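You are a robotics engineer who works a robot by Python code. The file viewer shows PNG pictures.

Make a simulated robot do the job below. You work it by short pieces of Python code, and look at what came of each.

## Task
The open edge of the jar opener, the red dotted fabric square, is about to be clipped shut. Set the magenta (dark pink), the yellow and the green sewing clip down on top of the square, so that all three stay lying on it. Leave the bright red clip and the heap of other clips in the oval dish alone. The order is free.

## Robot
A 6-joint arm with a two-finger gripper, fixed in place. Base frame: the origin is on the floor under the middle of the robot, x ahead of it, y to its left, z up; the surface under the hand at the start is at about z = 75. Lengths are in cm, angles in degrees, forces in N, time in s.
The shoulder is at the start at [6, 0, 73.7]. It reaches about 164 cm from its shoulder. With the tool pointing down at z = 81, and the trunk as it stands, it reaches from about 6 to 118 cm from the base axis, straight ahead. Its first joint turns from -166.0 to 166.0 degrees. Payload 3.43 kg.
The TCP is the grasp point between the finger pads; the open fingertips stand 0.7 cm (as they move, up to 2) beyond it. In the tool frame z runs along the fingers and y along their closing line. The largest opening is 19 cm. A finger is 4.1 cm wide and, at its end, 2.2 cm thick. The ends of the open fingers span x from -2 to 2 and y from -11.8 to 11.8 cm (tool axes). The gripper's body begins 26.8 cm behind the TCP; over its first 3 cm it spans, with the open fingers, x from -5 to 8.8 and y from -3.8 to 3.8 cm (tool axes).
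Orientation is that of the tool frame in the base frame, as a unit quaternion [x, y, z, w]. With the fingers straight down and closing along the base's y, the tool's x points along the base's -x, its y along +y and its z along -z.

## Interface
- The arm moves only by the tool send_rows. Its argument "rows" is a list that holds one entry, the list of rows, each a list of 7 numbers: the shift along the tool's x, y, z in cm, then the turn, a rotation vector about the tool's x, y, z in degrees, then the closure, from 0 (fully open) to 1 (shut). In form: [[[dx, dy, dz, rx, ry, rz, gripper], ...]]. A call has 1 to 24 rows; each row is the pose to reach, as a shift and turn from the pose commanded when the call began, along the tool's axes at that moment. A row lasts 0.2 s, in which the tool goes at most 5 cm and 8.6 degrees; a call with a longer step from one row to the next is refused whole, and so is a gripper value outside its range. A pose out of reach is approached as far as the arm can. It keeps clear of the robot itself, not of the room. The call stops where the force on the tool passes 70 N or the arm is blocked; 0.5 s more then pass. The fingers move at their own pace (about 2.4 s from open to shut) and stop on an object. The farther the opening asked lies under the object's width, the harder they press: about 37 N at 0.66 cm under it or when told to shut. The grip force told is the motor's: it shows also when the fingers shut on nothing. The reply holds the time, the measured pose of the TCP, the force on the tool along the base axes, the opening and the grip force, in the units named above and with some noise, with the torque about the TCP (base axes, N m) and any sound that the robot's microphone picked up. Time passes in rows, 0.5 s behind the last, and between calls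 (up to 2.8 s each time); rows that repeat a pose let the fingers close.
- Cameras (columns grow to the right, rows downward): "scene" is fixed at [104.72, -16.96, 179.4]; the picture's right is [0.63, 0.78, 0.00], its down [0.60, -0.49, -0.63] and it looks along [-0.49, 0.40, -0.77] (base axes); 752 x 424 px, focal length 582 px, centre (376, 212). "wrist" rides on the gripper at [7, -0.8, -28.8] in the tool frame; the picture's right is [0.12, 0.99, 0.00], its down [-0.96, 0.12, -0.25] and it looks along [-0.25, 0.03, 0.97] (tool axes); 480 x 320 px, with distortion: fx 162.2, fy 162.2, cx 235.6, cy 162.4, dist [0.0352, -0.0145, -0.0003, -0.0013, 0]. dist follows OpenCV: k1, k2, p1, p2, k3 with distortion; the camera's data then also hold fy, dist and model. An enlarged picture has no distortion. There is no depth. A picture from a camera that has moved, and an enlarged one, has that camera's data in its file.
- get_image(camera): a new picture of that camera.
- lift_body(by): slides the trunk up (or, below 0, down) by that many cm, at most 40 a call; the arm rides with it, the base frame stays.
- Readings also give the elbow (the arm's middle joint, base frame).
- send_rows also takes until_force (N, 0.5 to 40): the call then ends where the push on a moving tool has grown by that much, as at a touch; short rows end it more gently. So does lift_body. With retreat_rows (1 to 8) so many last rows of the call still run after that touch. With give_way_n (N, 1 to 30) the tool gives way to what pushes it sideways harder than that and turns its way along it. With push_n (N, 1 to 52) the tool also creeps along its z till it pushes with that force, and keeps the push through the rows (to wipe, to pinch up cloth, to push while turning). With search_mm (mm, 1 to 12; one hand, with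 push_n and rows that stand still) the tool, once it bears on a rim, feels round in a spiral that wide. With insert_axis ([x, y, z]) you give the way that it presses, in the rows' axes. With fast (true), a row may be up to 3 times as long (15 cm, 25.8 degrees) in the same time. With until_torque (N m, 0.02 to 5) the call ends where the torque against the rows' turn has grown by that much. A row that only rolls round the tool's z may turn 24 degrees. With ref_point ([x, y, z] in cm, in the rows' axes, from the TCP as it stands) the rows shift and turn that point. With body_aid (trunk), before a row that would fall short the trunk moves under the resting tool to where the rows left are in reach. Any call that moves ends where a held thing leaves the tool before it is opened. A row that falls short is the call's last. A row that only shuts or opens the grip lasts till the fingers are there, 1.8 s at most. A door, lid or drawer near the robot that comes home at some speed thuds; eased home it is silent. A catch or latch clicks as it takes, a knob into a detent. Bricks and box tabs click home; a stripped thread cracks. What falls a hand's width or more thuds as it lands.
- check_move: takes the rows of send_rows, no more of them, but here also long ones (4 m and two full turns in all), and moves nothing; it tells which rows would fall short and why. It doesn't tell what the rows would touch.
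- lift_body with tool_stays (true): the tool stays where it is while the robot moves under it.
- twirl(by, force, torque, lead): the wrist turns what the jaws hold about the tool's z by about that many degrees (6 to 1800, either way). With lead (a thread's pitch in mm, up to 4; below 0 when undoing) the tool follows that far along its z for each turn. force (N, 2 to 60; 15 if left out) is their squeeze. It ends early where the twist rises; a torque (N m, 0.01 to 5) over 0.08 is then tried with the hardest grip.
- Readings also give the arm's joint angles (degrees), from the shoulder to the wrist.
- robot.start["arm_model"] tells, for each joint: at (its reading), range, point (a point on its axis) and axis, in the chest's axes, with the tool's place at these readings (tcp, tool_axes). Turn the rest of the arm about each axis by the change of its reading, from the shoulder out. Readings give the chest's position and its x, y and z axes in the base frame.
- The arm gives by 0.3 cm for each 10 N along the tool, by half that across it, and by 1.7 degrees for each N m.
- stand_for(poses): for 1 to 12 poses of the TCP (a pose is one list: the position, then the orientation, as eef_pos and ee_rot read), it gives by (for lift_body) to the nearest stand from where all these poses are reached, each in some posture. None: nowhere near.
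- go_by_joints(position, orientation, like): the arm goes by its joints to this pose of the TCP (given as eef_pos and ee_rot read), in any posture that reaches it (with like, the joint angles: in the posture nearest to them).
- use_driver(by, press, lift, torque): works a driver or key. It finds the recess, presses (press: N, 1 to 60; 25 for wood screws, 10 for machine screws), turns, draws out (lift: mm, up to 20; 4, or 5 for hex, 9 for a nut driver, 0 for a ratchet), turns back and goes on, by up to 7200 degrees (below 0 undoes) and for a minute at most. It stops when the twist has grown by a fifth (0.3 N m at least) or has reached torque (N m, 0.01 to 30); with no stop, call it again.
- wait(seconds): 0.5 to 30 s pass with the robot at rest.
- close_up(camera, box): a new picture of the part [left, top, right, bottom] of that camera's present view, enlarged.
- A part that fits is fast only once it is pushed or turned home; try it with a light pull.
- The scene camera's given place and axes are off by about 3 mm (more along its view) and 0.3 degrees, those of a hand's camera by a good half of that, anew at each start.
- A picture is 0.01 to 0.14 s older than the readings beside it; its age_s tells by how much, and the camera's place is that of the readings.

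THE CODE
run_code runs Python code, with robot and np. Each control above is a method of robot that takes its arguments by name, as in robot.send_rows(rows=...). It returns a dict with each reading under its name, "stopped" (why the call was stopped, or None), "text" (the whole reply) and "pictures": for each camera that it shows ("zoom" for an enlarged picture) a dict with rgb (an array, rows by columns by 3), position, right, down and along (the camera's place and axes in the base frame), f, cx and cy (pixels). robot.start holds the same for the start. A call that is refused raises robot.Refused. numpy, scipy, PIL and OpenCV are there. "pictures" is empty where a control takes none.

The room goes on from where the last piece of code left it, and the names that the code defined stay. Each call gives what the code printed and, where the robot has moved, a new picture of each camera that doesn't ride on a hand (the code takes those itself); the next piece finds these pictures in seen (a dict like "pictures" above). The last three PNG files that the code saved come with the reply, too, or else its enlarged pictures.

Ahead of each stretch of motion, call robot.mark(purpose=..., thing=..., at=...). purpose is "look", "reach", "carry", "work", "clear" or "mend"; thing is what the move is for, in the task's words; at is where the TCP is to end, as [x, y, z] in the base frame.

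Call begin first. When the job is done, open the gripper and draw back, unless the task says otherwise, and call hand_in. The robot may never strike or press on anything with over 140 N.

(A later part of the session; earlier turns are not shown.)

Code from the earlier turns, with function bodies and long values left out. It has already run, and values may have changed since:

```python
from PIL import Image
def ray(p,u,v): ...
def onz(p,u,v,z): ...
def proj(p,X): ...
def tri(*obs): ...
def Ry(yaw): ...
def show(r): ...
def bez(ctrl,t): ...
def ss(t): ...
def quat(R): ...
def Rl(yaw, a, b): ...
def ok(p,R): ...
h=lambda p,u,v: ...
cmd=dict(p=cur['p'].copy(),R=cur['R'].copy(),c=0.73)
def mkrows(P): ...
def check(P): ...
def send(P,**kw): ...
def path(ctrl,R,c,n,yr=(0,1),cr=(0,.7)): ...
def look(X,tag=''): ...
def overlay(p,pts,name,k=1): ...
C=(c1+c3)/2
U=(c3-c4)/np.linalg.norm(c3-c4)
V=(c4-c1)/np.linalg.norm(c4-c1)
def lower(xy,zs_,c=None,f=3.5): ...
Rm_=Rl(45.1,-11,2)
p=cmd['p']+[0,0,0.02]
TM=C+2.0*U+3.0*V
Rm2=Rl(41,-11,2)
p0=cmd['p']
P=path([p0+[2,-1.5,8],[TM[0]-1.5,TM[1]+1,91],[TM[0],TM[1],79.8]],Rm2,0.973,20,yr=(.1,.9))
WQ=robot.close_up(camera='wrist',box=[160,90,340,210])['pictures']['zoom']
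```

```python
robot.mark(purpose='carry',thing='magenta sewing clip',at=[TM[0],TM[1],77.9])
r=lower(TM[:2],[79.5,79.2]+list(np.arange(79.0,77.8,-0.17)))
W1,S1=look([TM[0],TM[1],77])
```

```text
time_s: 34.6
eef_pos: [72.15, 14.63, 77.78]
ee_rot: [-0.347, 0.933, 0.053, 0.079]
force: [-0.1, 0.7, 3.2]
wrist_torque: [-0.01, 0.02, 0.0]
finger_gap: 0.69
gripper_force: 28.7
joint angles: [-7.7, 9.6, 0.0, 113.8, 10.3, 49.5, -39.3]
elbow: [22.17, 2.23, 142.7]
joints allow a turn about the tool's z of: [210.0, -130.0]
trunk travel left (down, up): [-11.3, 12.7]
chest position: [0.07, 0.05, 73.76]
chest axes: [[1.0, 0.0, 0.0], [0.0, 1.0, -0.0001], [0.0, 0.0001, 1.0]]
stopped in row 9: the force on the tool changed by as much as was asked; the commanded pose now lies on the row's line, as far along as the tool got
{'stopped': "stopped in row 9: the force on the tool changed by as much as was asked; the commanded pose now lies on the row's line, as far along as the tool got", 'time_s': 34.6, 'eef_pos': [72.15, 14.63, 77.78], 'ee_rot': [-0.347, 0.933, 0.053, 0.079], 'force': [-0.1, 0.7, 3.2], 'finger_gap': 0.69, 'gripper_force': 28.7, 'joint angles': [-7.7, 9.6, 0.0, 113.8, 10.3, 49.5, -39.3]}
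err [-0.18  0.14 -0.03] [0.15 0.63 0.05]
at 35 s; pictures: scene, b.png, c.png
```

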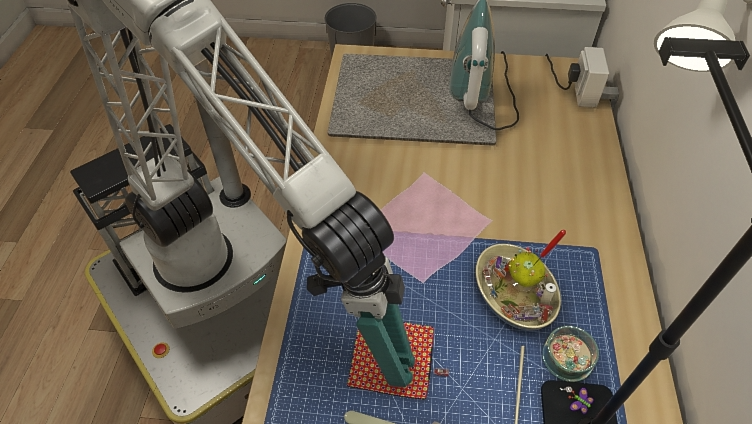

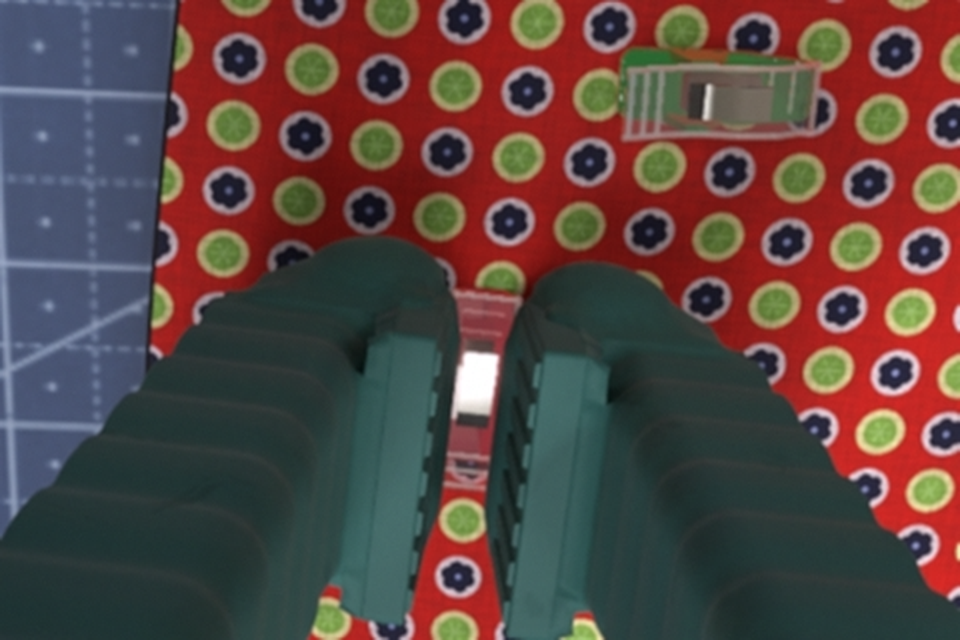

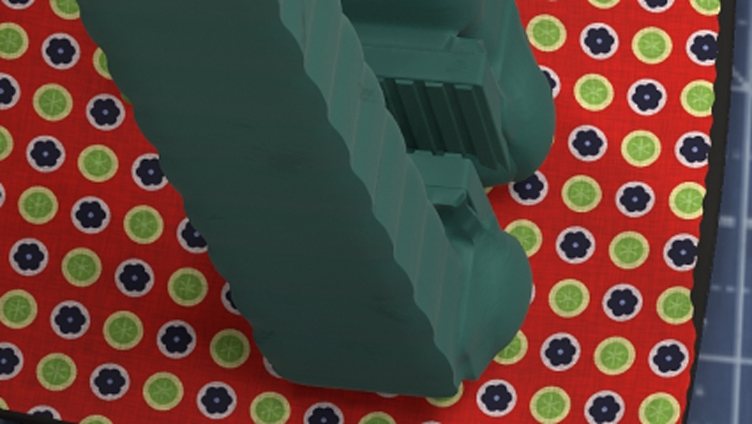

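```python
p=cmd['p']+[0,0,0.12]
robot.mark(purpose='clear',thing='magenta sewing clip',at=list(p))
r=send([(p,cmd['R'],0.93),(p,cmd['R'],0.865)])
assert r['finger_gap']>2
Ry_=Rl(62,0,0);Y=np.array([24.7,28.3,77.1])
p0=cmd['p']
P=path([p0-cmd['R'][:,2]*11,p0+[-7,0,14],Y+[3,-1,14],Y+[0,0,3.0]],Ry_,0.84,20,yr=(.13,.93),cr=(.2,.6))
print(np.array([q[0] for q in P[:6]]))
robot.mark(purpose='reach',thing='yellow sewing clip',at=list(Y))
r=send(P)
W1,S1=look([24.7,28.3,77])
Image.fromarray(robot.close_up(camera='scene',box=[320,305,500,406])['pictures']['zoom']['rgb']).save('a.png')
```

```text
{'stopped': None, 'time_s': 35.6, 'eef_pos': [72.2, 14.6, 77.83], 'ee_rot': [-0.347, 0.933, 0.053, 0.078], 'force': [0.4, 0.3, 1.2], 'finger_gap': 2.6, 'gripper_force': 0.1, 'joint angles': [-7.6, 9.6, 0.0, 113.7, 10.3, 49.6, -39.2]}
err [-0.13  0.11 -0.75] [0.11 0.73 0.06]
[[72.27 14.43 79.  ]
 [72.08 14.27 80.18]
 [71.59 14.08 82.02]
 [70.48 14.05 84.28]
 [68.37 14.37 86.43]
 [65.36 15.1  88.02]]
{'stopped': None, 'time_s': 39.9, 'eef_pos': [24.58, 28.56, 79.7], 'ee_rot': [-0.515, 0.857, 0.003, -0.003], 'force': [-0.1, -0.3, -0.3], 'finger_gap': 2.86, 'gripper_force': 0.1, 'joint angles': [-56.4, -13.7, 0.0, 134.7, 0.5, 59.3, -5.7]}
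err [-0.12  0.26 -0.4 ] [0.12 0.47 0.01]
at 40 s; pictures: scene, b.png, c.png, a.png
```

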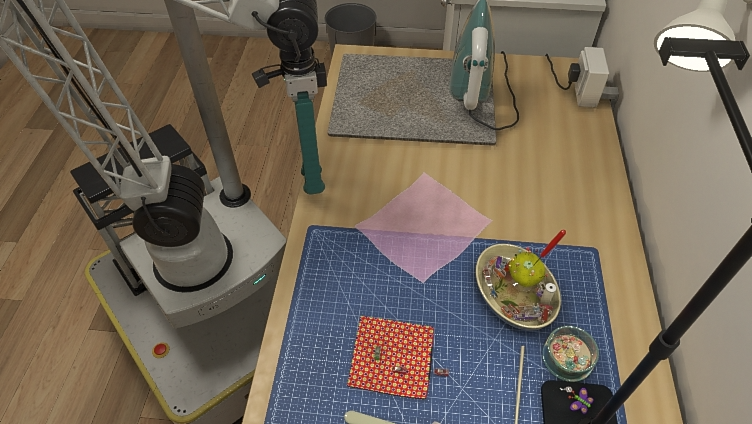

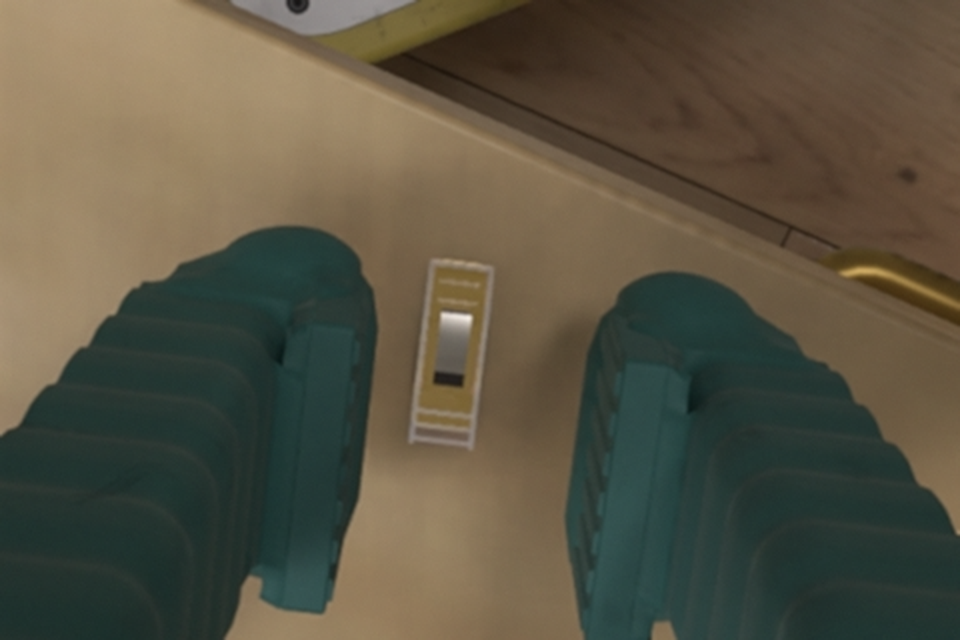

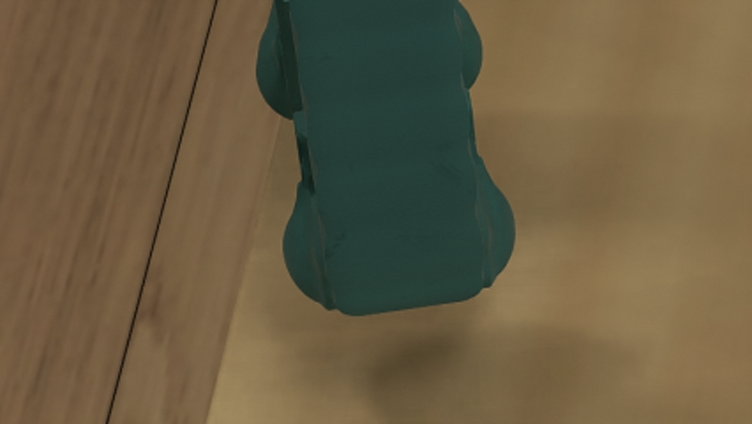

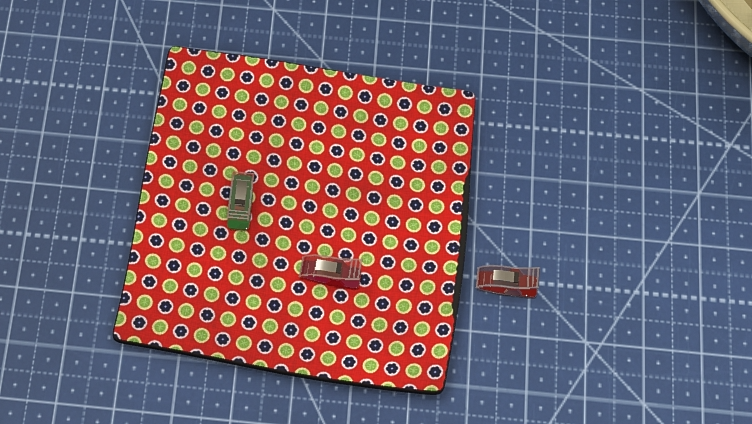

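```python
A=onz(*h(W1,463,262),75.3);B=onz(*h(W1,441,444),76.2);d=B-A;cy_=(A+B)/2
print(cy_,np.hypot(*d[:2]),np.degrees(np.arctan2(d[1],d[0])))
off=np.array(r['eef_pos'])-cmd['p']
tg=cy_-0.12*Ry_[:,1]-off;print(tg)
assert np.linalg.norm(tg[:2]-Y[:2])<0.7
robot.mark(purpose='reach',thing='yellow sewing clip',at=[tg[0],tg[1],77.1])
r=lower(tg[:2],[79.65,79.15,78.7,78.3,78.0]+list(np.arange(77.8,76.6,-0.17)),c=0.87)
W1,S1=look([24.7,28.3,77])
```

```text
[24.73 28.04 75.75] 2.6900758426221105 61.30691701262391
[24.96 27.73 76.15]
time_s: 42.6
eef_pos: [24.77, 27.83, 76.99]
ee_rot: [-0.514, 0.858, 0.004, -0.004]
force: [0.0, 0.5, 0.5]
wrist_torque: [0.02, -0.06, 0.04]
finger_gap: 2.45
gripper_force: 0.1
joint angles: [-55.5, -12.8, 0.0, 137.5, 0.7, 55.6, -6.7]
elbow: [-0.17, -9.1, 143.81]
joints allow a turn about the tool's z of: [180.0, -160.0]
trunk travel left (down, up): [-11.3, 12.7]
chest position: [0.07, 0.04, 73.76]
chest axes: [[1.0, 0.0, 0.0], [0.0, 1.0, -0.0001], [0.0, 0.0001, 1.0]]
stopped in row 11: the force on the tool changed by as much as was asked; the commanded pose now lies on the row's line, as far along as the tool got
{'stopped': "stopped in row 11: the force on the tool changed by as much as was asked; the commanded pose now lies on the row's line, as far along as the tool got", 'time_s': 42.6, 'eef_pos': [24.77, 27.83, 76.99], 'ee_rot': [-0.514, 0.858, 0.004, -0.004], 'force': [0.0, 0.5, 0.5], 'finger_gap': 2.45, 'gripper_force': 0.1, 'joint angles': [-55.5, -12.8, 0.0, 137.5, 0.7, 55.6, -6.7]}
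err [-0.19  0.1   0.38] [ 0.16  0.63 -0.15]
at 43 s; pictures: scene, b.png, c.png
```

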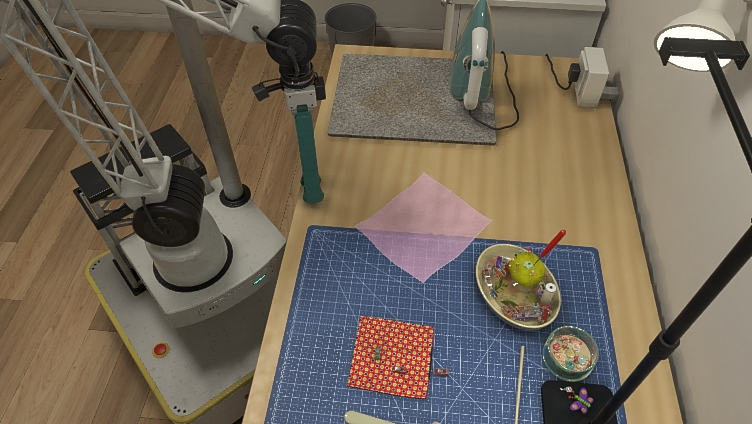

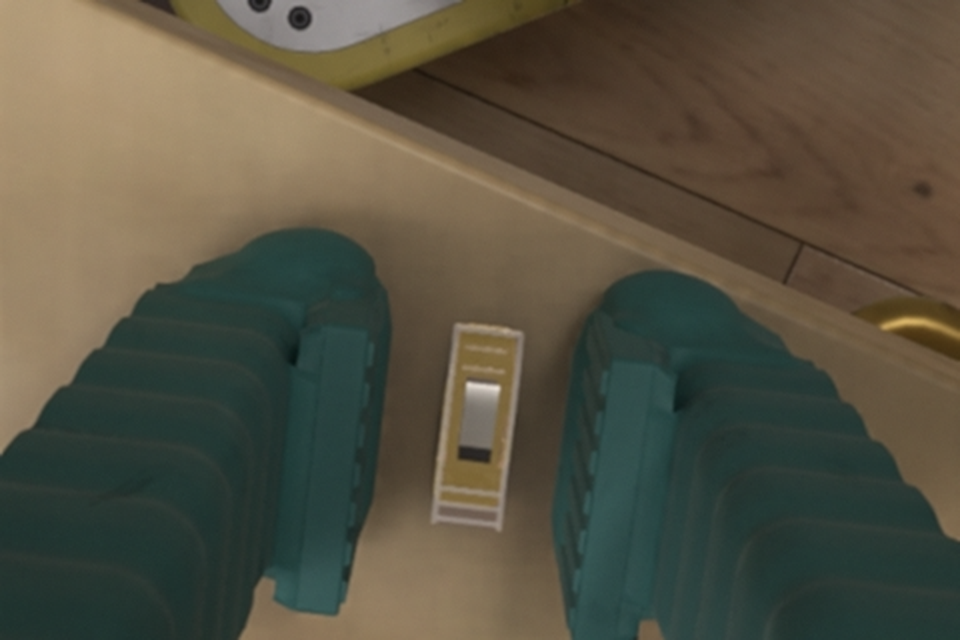

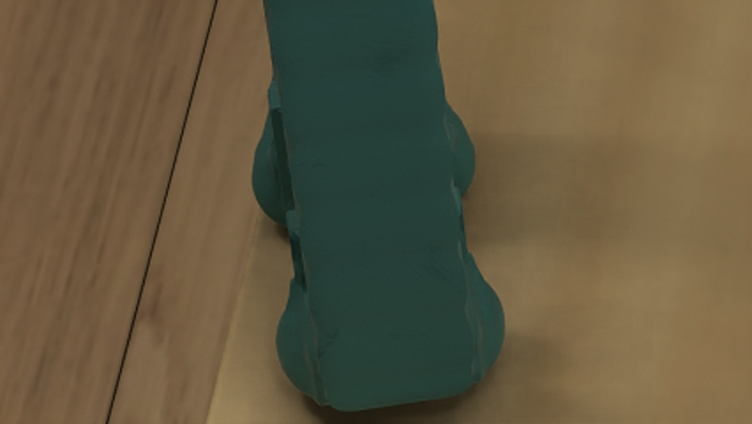

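```python
p=cmd['p']+[0,0,0.05]+0.1*Ry_[:,1]
robot.mark(purpose='reach',thing='yellow sewing clip',at=list(p))
r=send([(p,Ry_,0.91),(p,Ry_,0.945),(p,Ry_,0.973)])
W1,S1=look([24.7,28.3,77])
```

```text
{'stopped': None, 'time_s': 44.5, 'eef_pos': [24.68, 28.05, 76.94], 'ee_rot': [-0.514, 0.858, 0.004, -0.004], 'force': [-0.2, -0.2, 0.1], 'finger_gap': 0.9, 'gripper_force': 11.8, 'joint angles': [-55.8, -12.7, 0.0, 137.4, 0.7, 55.6, -6.4]}
err [-0.19  0.28 -0.5 ] [ 0.16  0.63 -0.15]
at 45 s; pictures: scene, b.png, c.png
```

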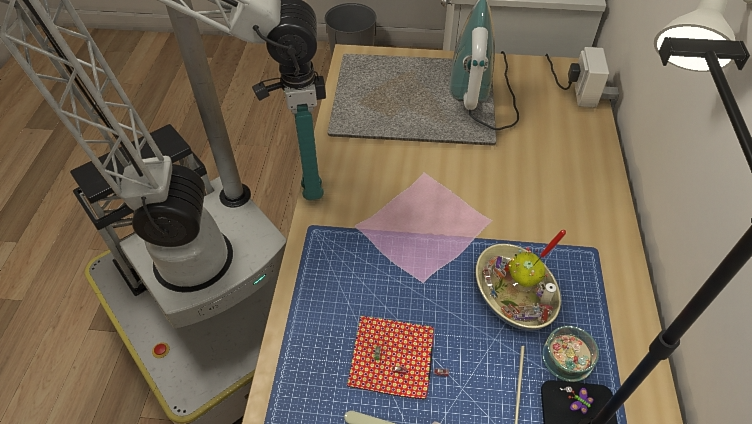

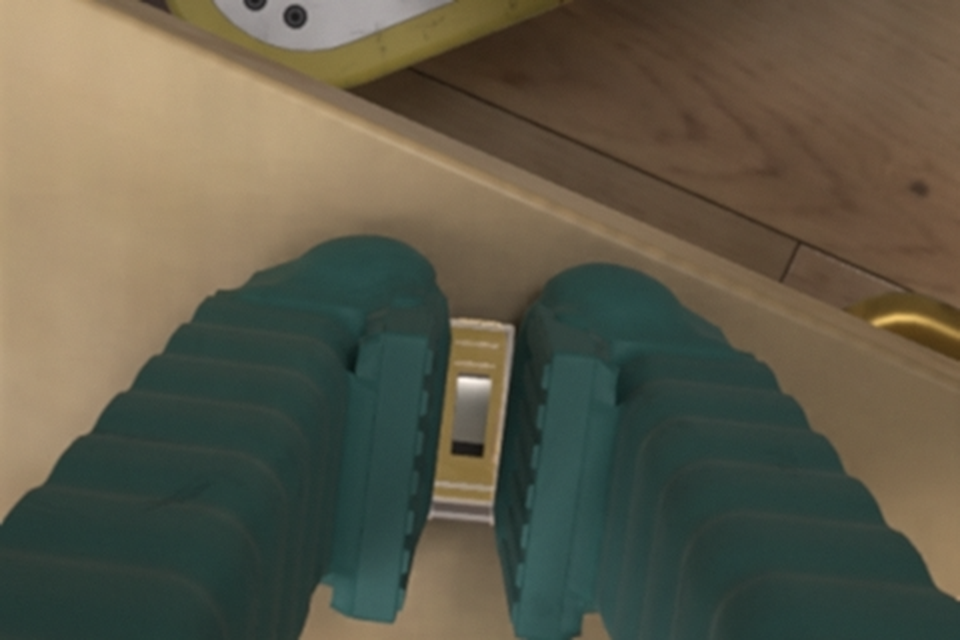

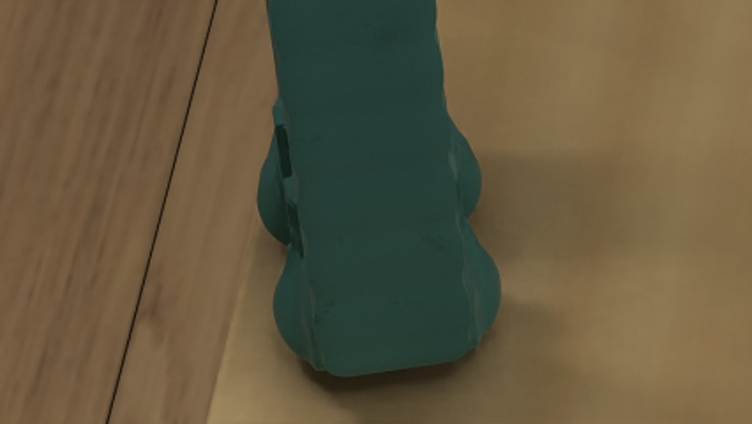

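```python
TY=C+1.7*U-2.7*V
Ry2=Rl(41,0,0);p0=cmd['p']
P=path([p0+[0.5,0,10],[TY[0]-1,TY[1]+.3,90],[TY[0],TY[1],79.8]],Ry2,0.973,18,yr=(.1,.9))
robot.mark(purpose='carry',thing='yellow sewing clip',at=[TY[0],TY[1],77.6])
r=send(P)
W1,S1=look([TY[0],TY[1],77])
WQ=robot.close_up(camera='wrist',box=[130,80,310,200])['pictures']['zoom'];Image.fromarray(WQ['rgb']).resize((960,640),Image.LANCZOS).save('a.png')
```

```text
{'stopped': None, 'time_s': 48.6, 'eef_pos': [68.08, 18.52, 78.99], 'ee_rot': [-0.349, 0.937, 0.002, -0.005], 'force': [-0.5, 0.1, -1.1], 'finger_gap': 0.9, 'gripper_force': 27.0, 'joint angles': [-16.4, 11.3, 0.0, 109.0, 0.3, 60.3, -24.6]}
err [-0.2  -0.01 -0.81] [ 0.01  0.62 -0.14]
at 49 s; pictures: scene, b.png, c.png, a.png
```

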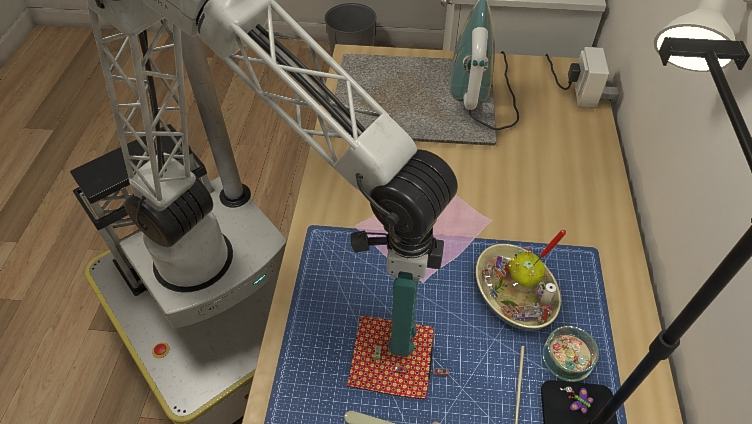

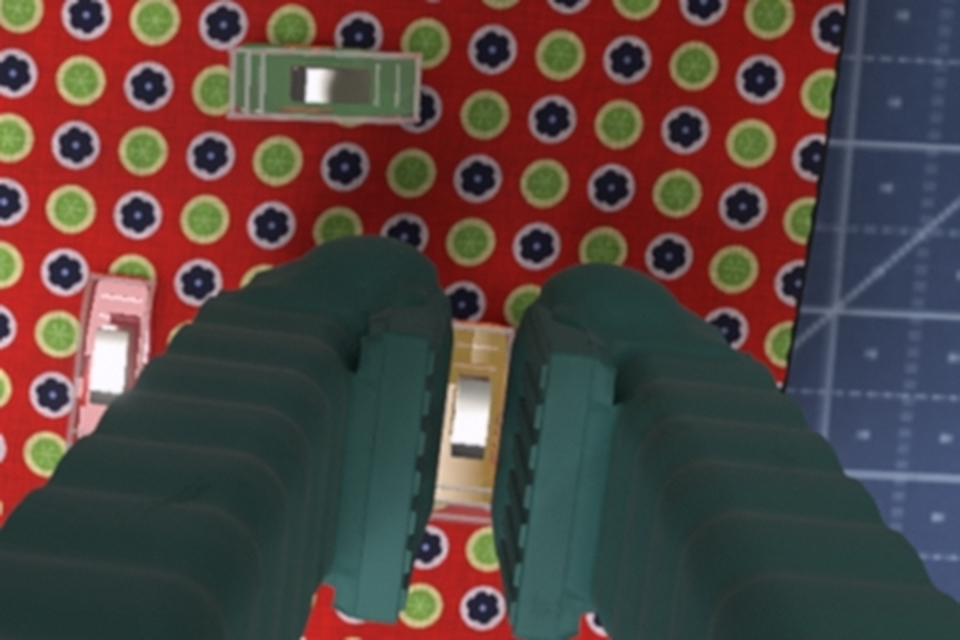

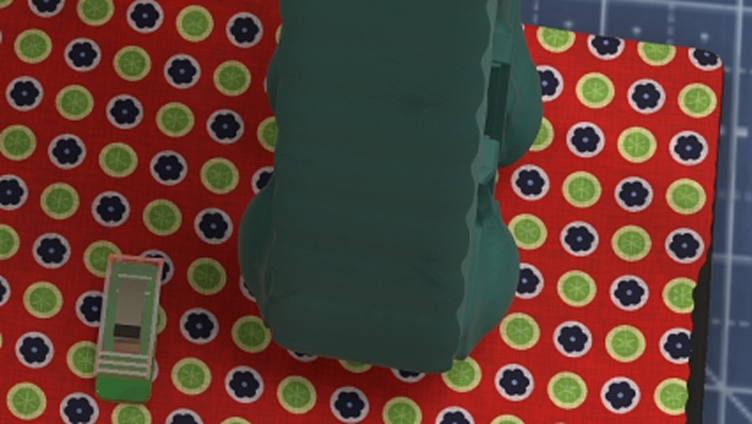

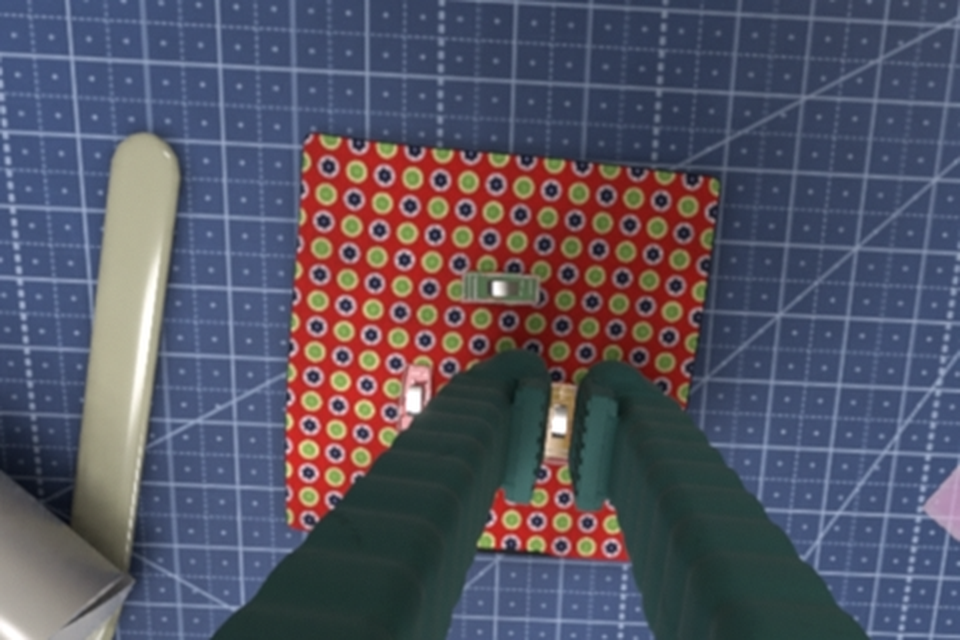

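```python
robot.mark(purpose='carry',thing='yellow sewing clip',at=[TY[0],TY[1],77.4])
r=lower(TY[:2],[79.45,79.1,78.85]+list(np.arange(78.65,77.4,-0.17)))
W1,S1=look([TY[0],TY[1],77])
```

```text
time_s: 50.7
eef_pos: [67.97, 18.7, 77.66]
ee_rot: [-0.35, 0.937, 0.003, -0.004]
force: [-0.5, -0.8, 2.2]
wrist_torque: [-0.02, -0.01, -0.02]
finger_gap: 0.9
gripper_force: 26.1
joint angles: [-16.6, 11.7, 0.0, 110.1, 0.3, 58.7, -24.4]
elbow: [24.34, 5.49, 142.1]
joints allow a turn about the tool's z of: [190.0, -140.0]
trunk travel left (down, up): [-11.3, 12.7]
chest position: [0.07, 0.05, 73.77]
chest axes: [[1.0, 0.0, 0.0], [0.0, 1.0, -0.0001], [0.0, 0.0001, 1.0]]
stopped in row 8: the force on the tool changed by as much as was asked; the commanded pose now lies on the row's line, as far along as the tool got
{'stopped': "stopped in row 8: the force on the tool changed by as much as was asked; the commanded pose now lies on the row's line, as far along as the tool got", 'time_s': 50.7, 'eef_pos': [67.97, 18.7, 77.66], 'ee_rot': [-0.35, 0.937, 0.003, -0.004], 'force': [-0.5, -0.8, 2.2], 'finger_gap': 0.9, 'gripper_force': 26.1, 'joint angles': [-16.6, 11.7, 0.0, 110.1, 0.3, 58.7, -24.4]}
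err [-0.31  0.17  0.2 ] [ 0.16  0.55 -0.04]
at 51 s; pictures: scene, b.png, c.png
```

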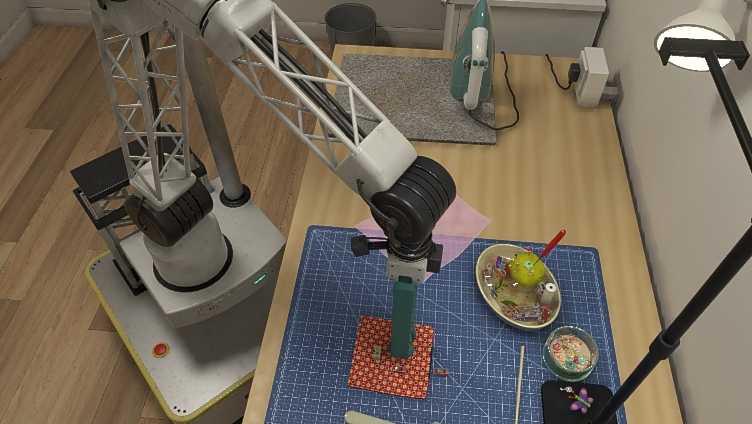

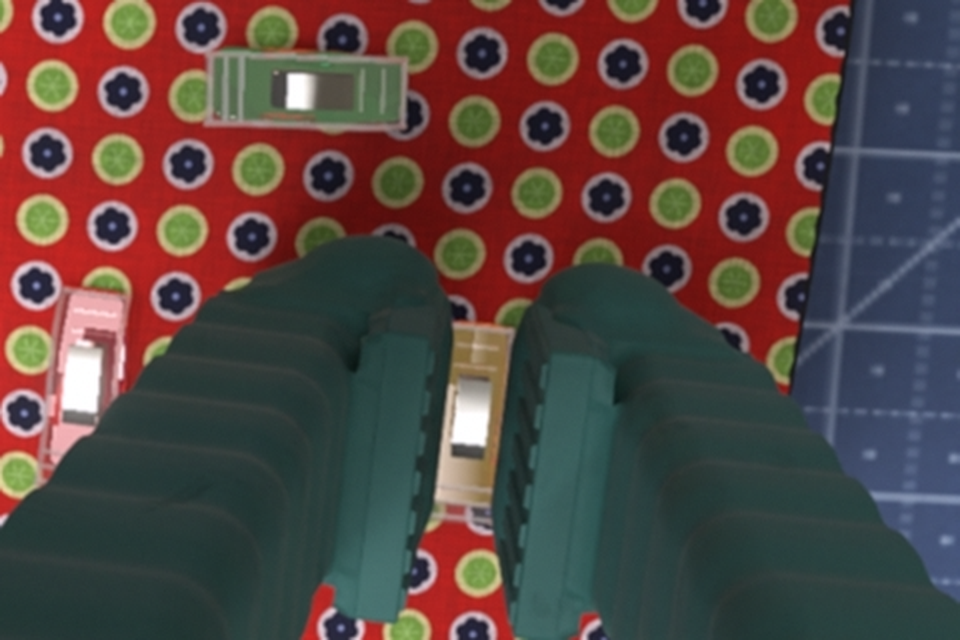

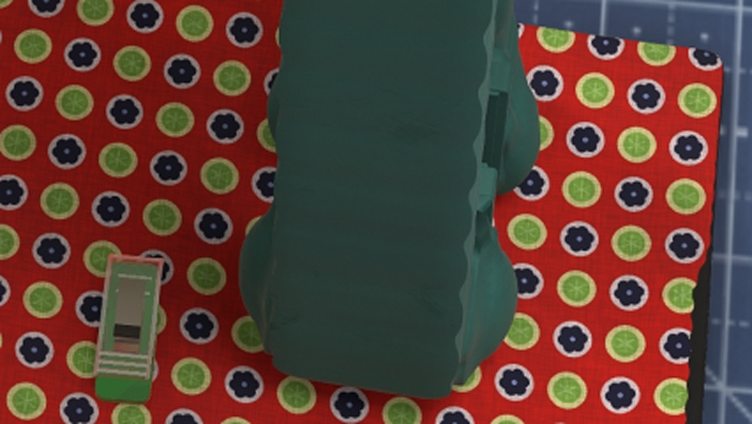

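```python
p=cmd['p']+[0,0,0.1]
end=p+[-4,4,20]
robot.mark(purpose='clear',thing='yellow sewing clip',at=list(end))
r=send([(p,cmd['R'],0.93),(p,cmd['R'],0.87)])
assert r['finger_gap']>2
r=send(path([p+[0,0,12],end],cmd['R'],0.0,13,cr=(.3,1)))
Image.fromarray(robot.close_up(camera='scene',box=[320,305,500,406])['pictures']['zoom']['rgb']).save('a.png')
WQ=robot.close_up(camera='wrist',box=[160,95,280,175])['pictures']['zoom'];Image.fromarray(WQ['rgb']).resize((960,640),Image.LANCZOS).save('b.png')
```

```text
{'stopped': None, 'time_s': 51.9, 'eef_pos': [67.94, 18.62, 77.75], 'ee_rot': [-0.349, 0.937, 0.002, -0.004], 'force': [0.1, 0.3, 0.1], 'finger_gap': 2.49, 'gripper_force': 0.0, 'joint angles': [-16.6, 11.6, 0.0, 110.1, 0.3, 58.7, -24.4]}
err [-0.34  0.09 -0.82] [ 0.05  0.51 -0.14]
{'stopped': None, 'time_s': 55.0, 'eef_pos': [64.21, 22.58, 97.67], 'ee_rot': [-0.349, 0.937, 0.001, -0.003], 'force': [-0.5, 0.1, 0.1], 'finger_gap': 18.99, 'gripper_force': 0.2, 'joint angles': [-21.1, 5.4, 0.0, 95.0, 0.1, 79.9, -19.7]}
err [-0.07  0.05 -0.9 ] [-0.01  0.36 -0.14]
at 55 s; pictures: scene, a.png, b.png
```

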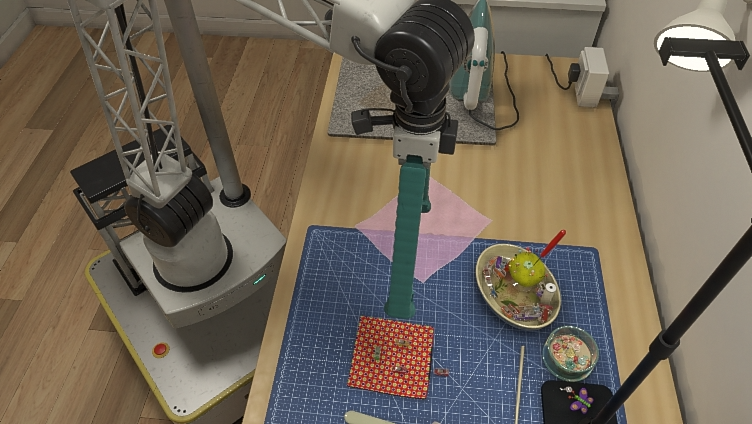

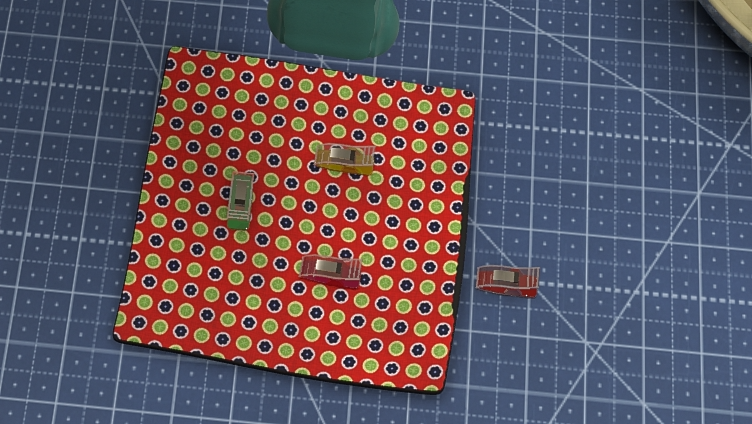

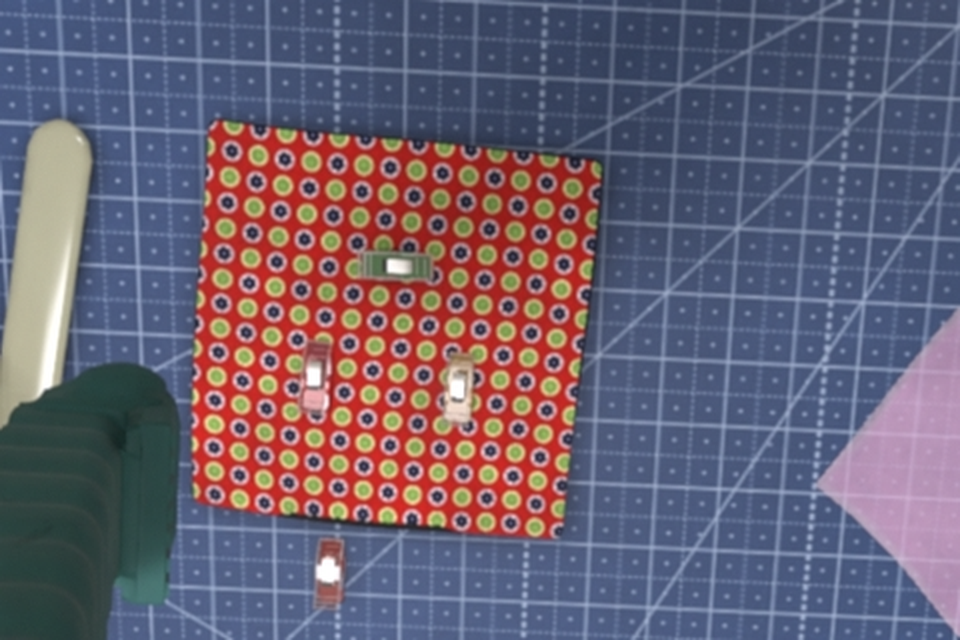

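Request:
hand_in()

```text
Handed in.
```

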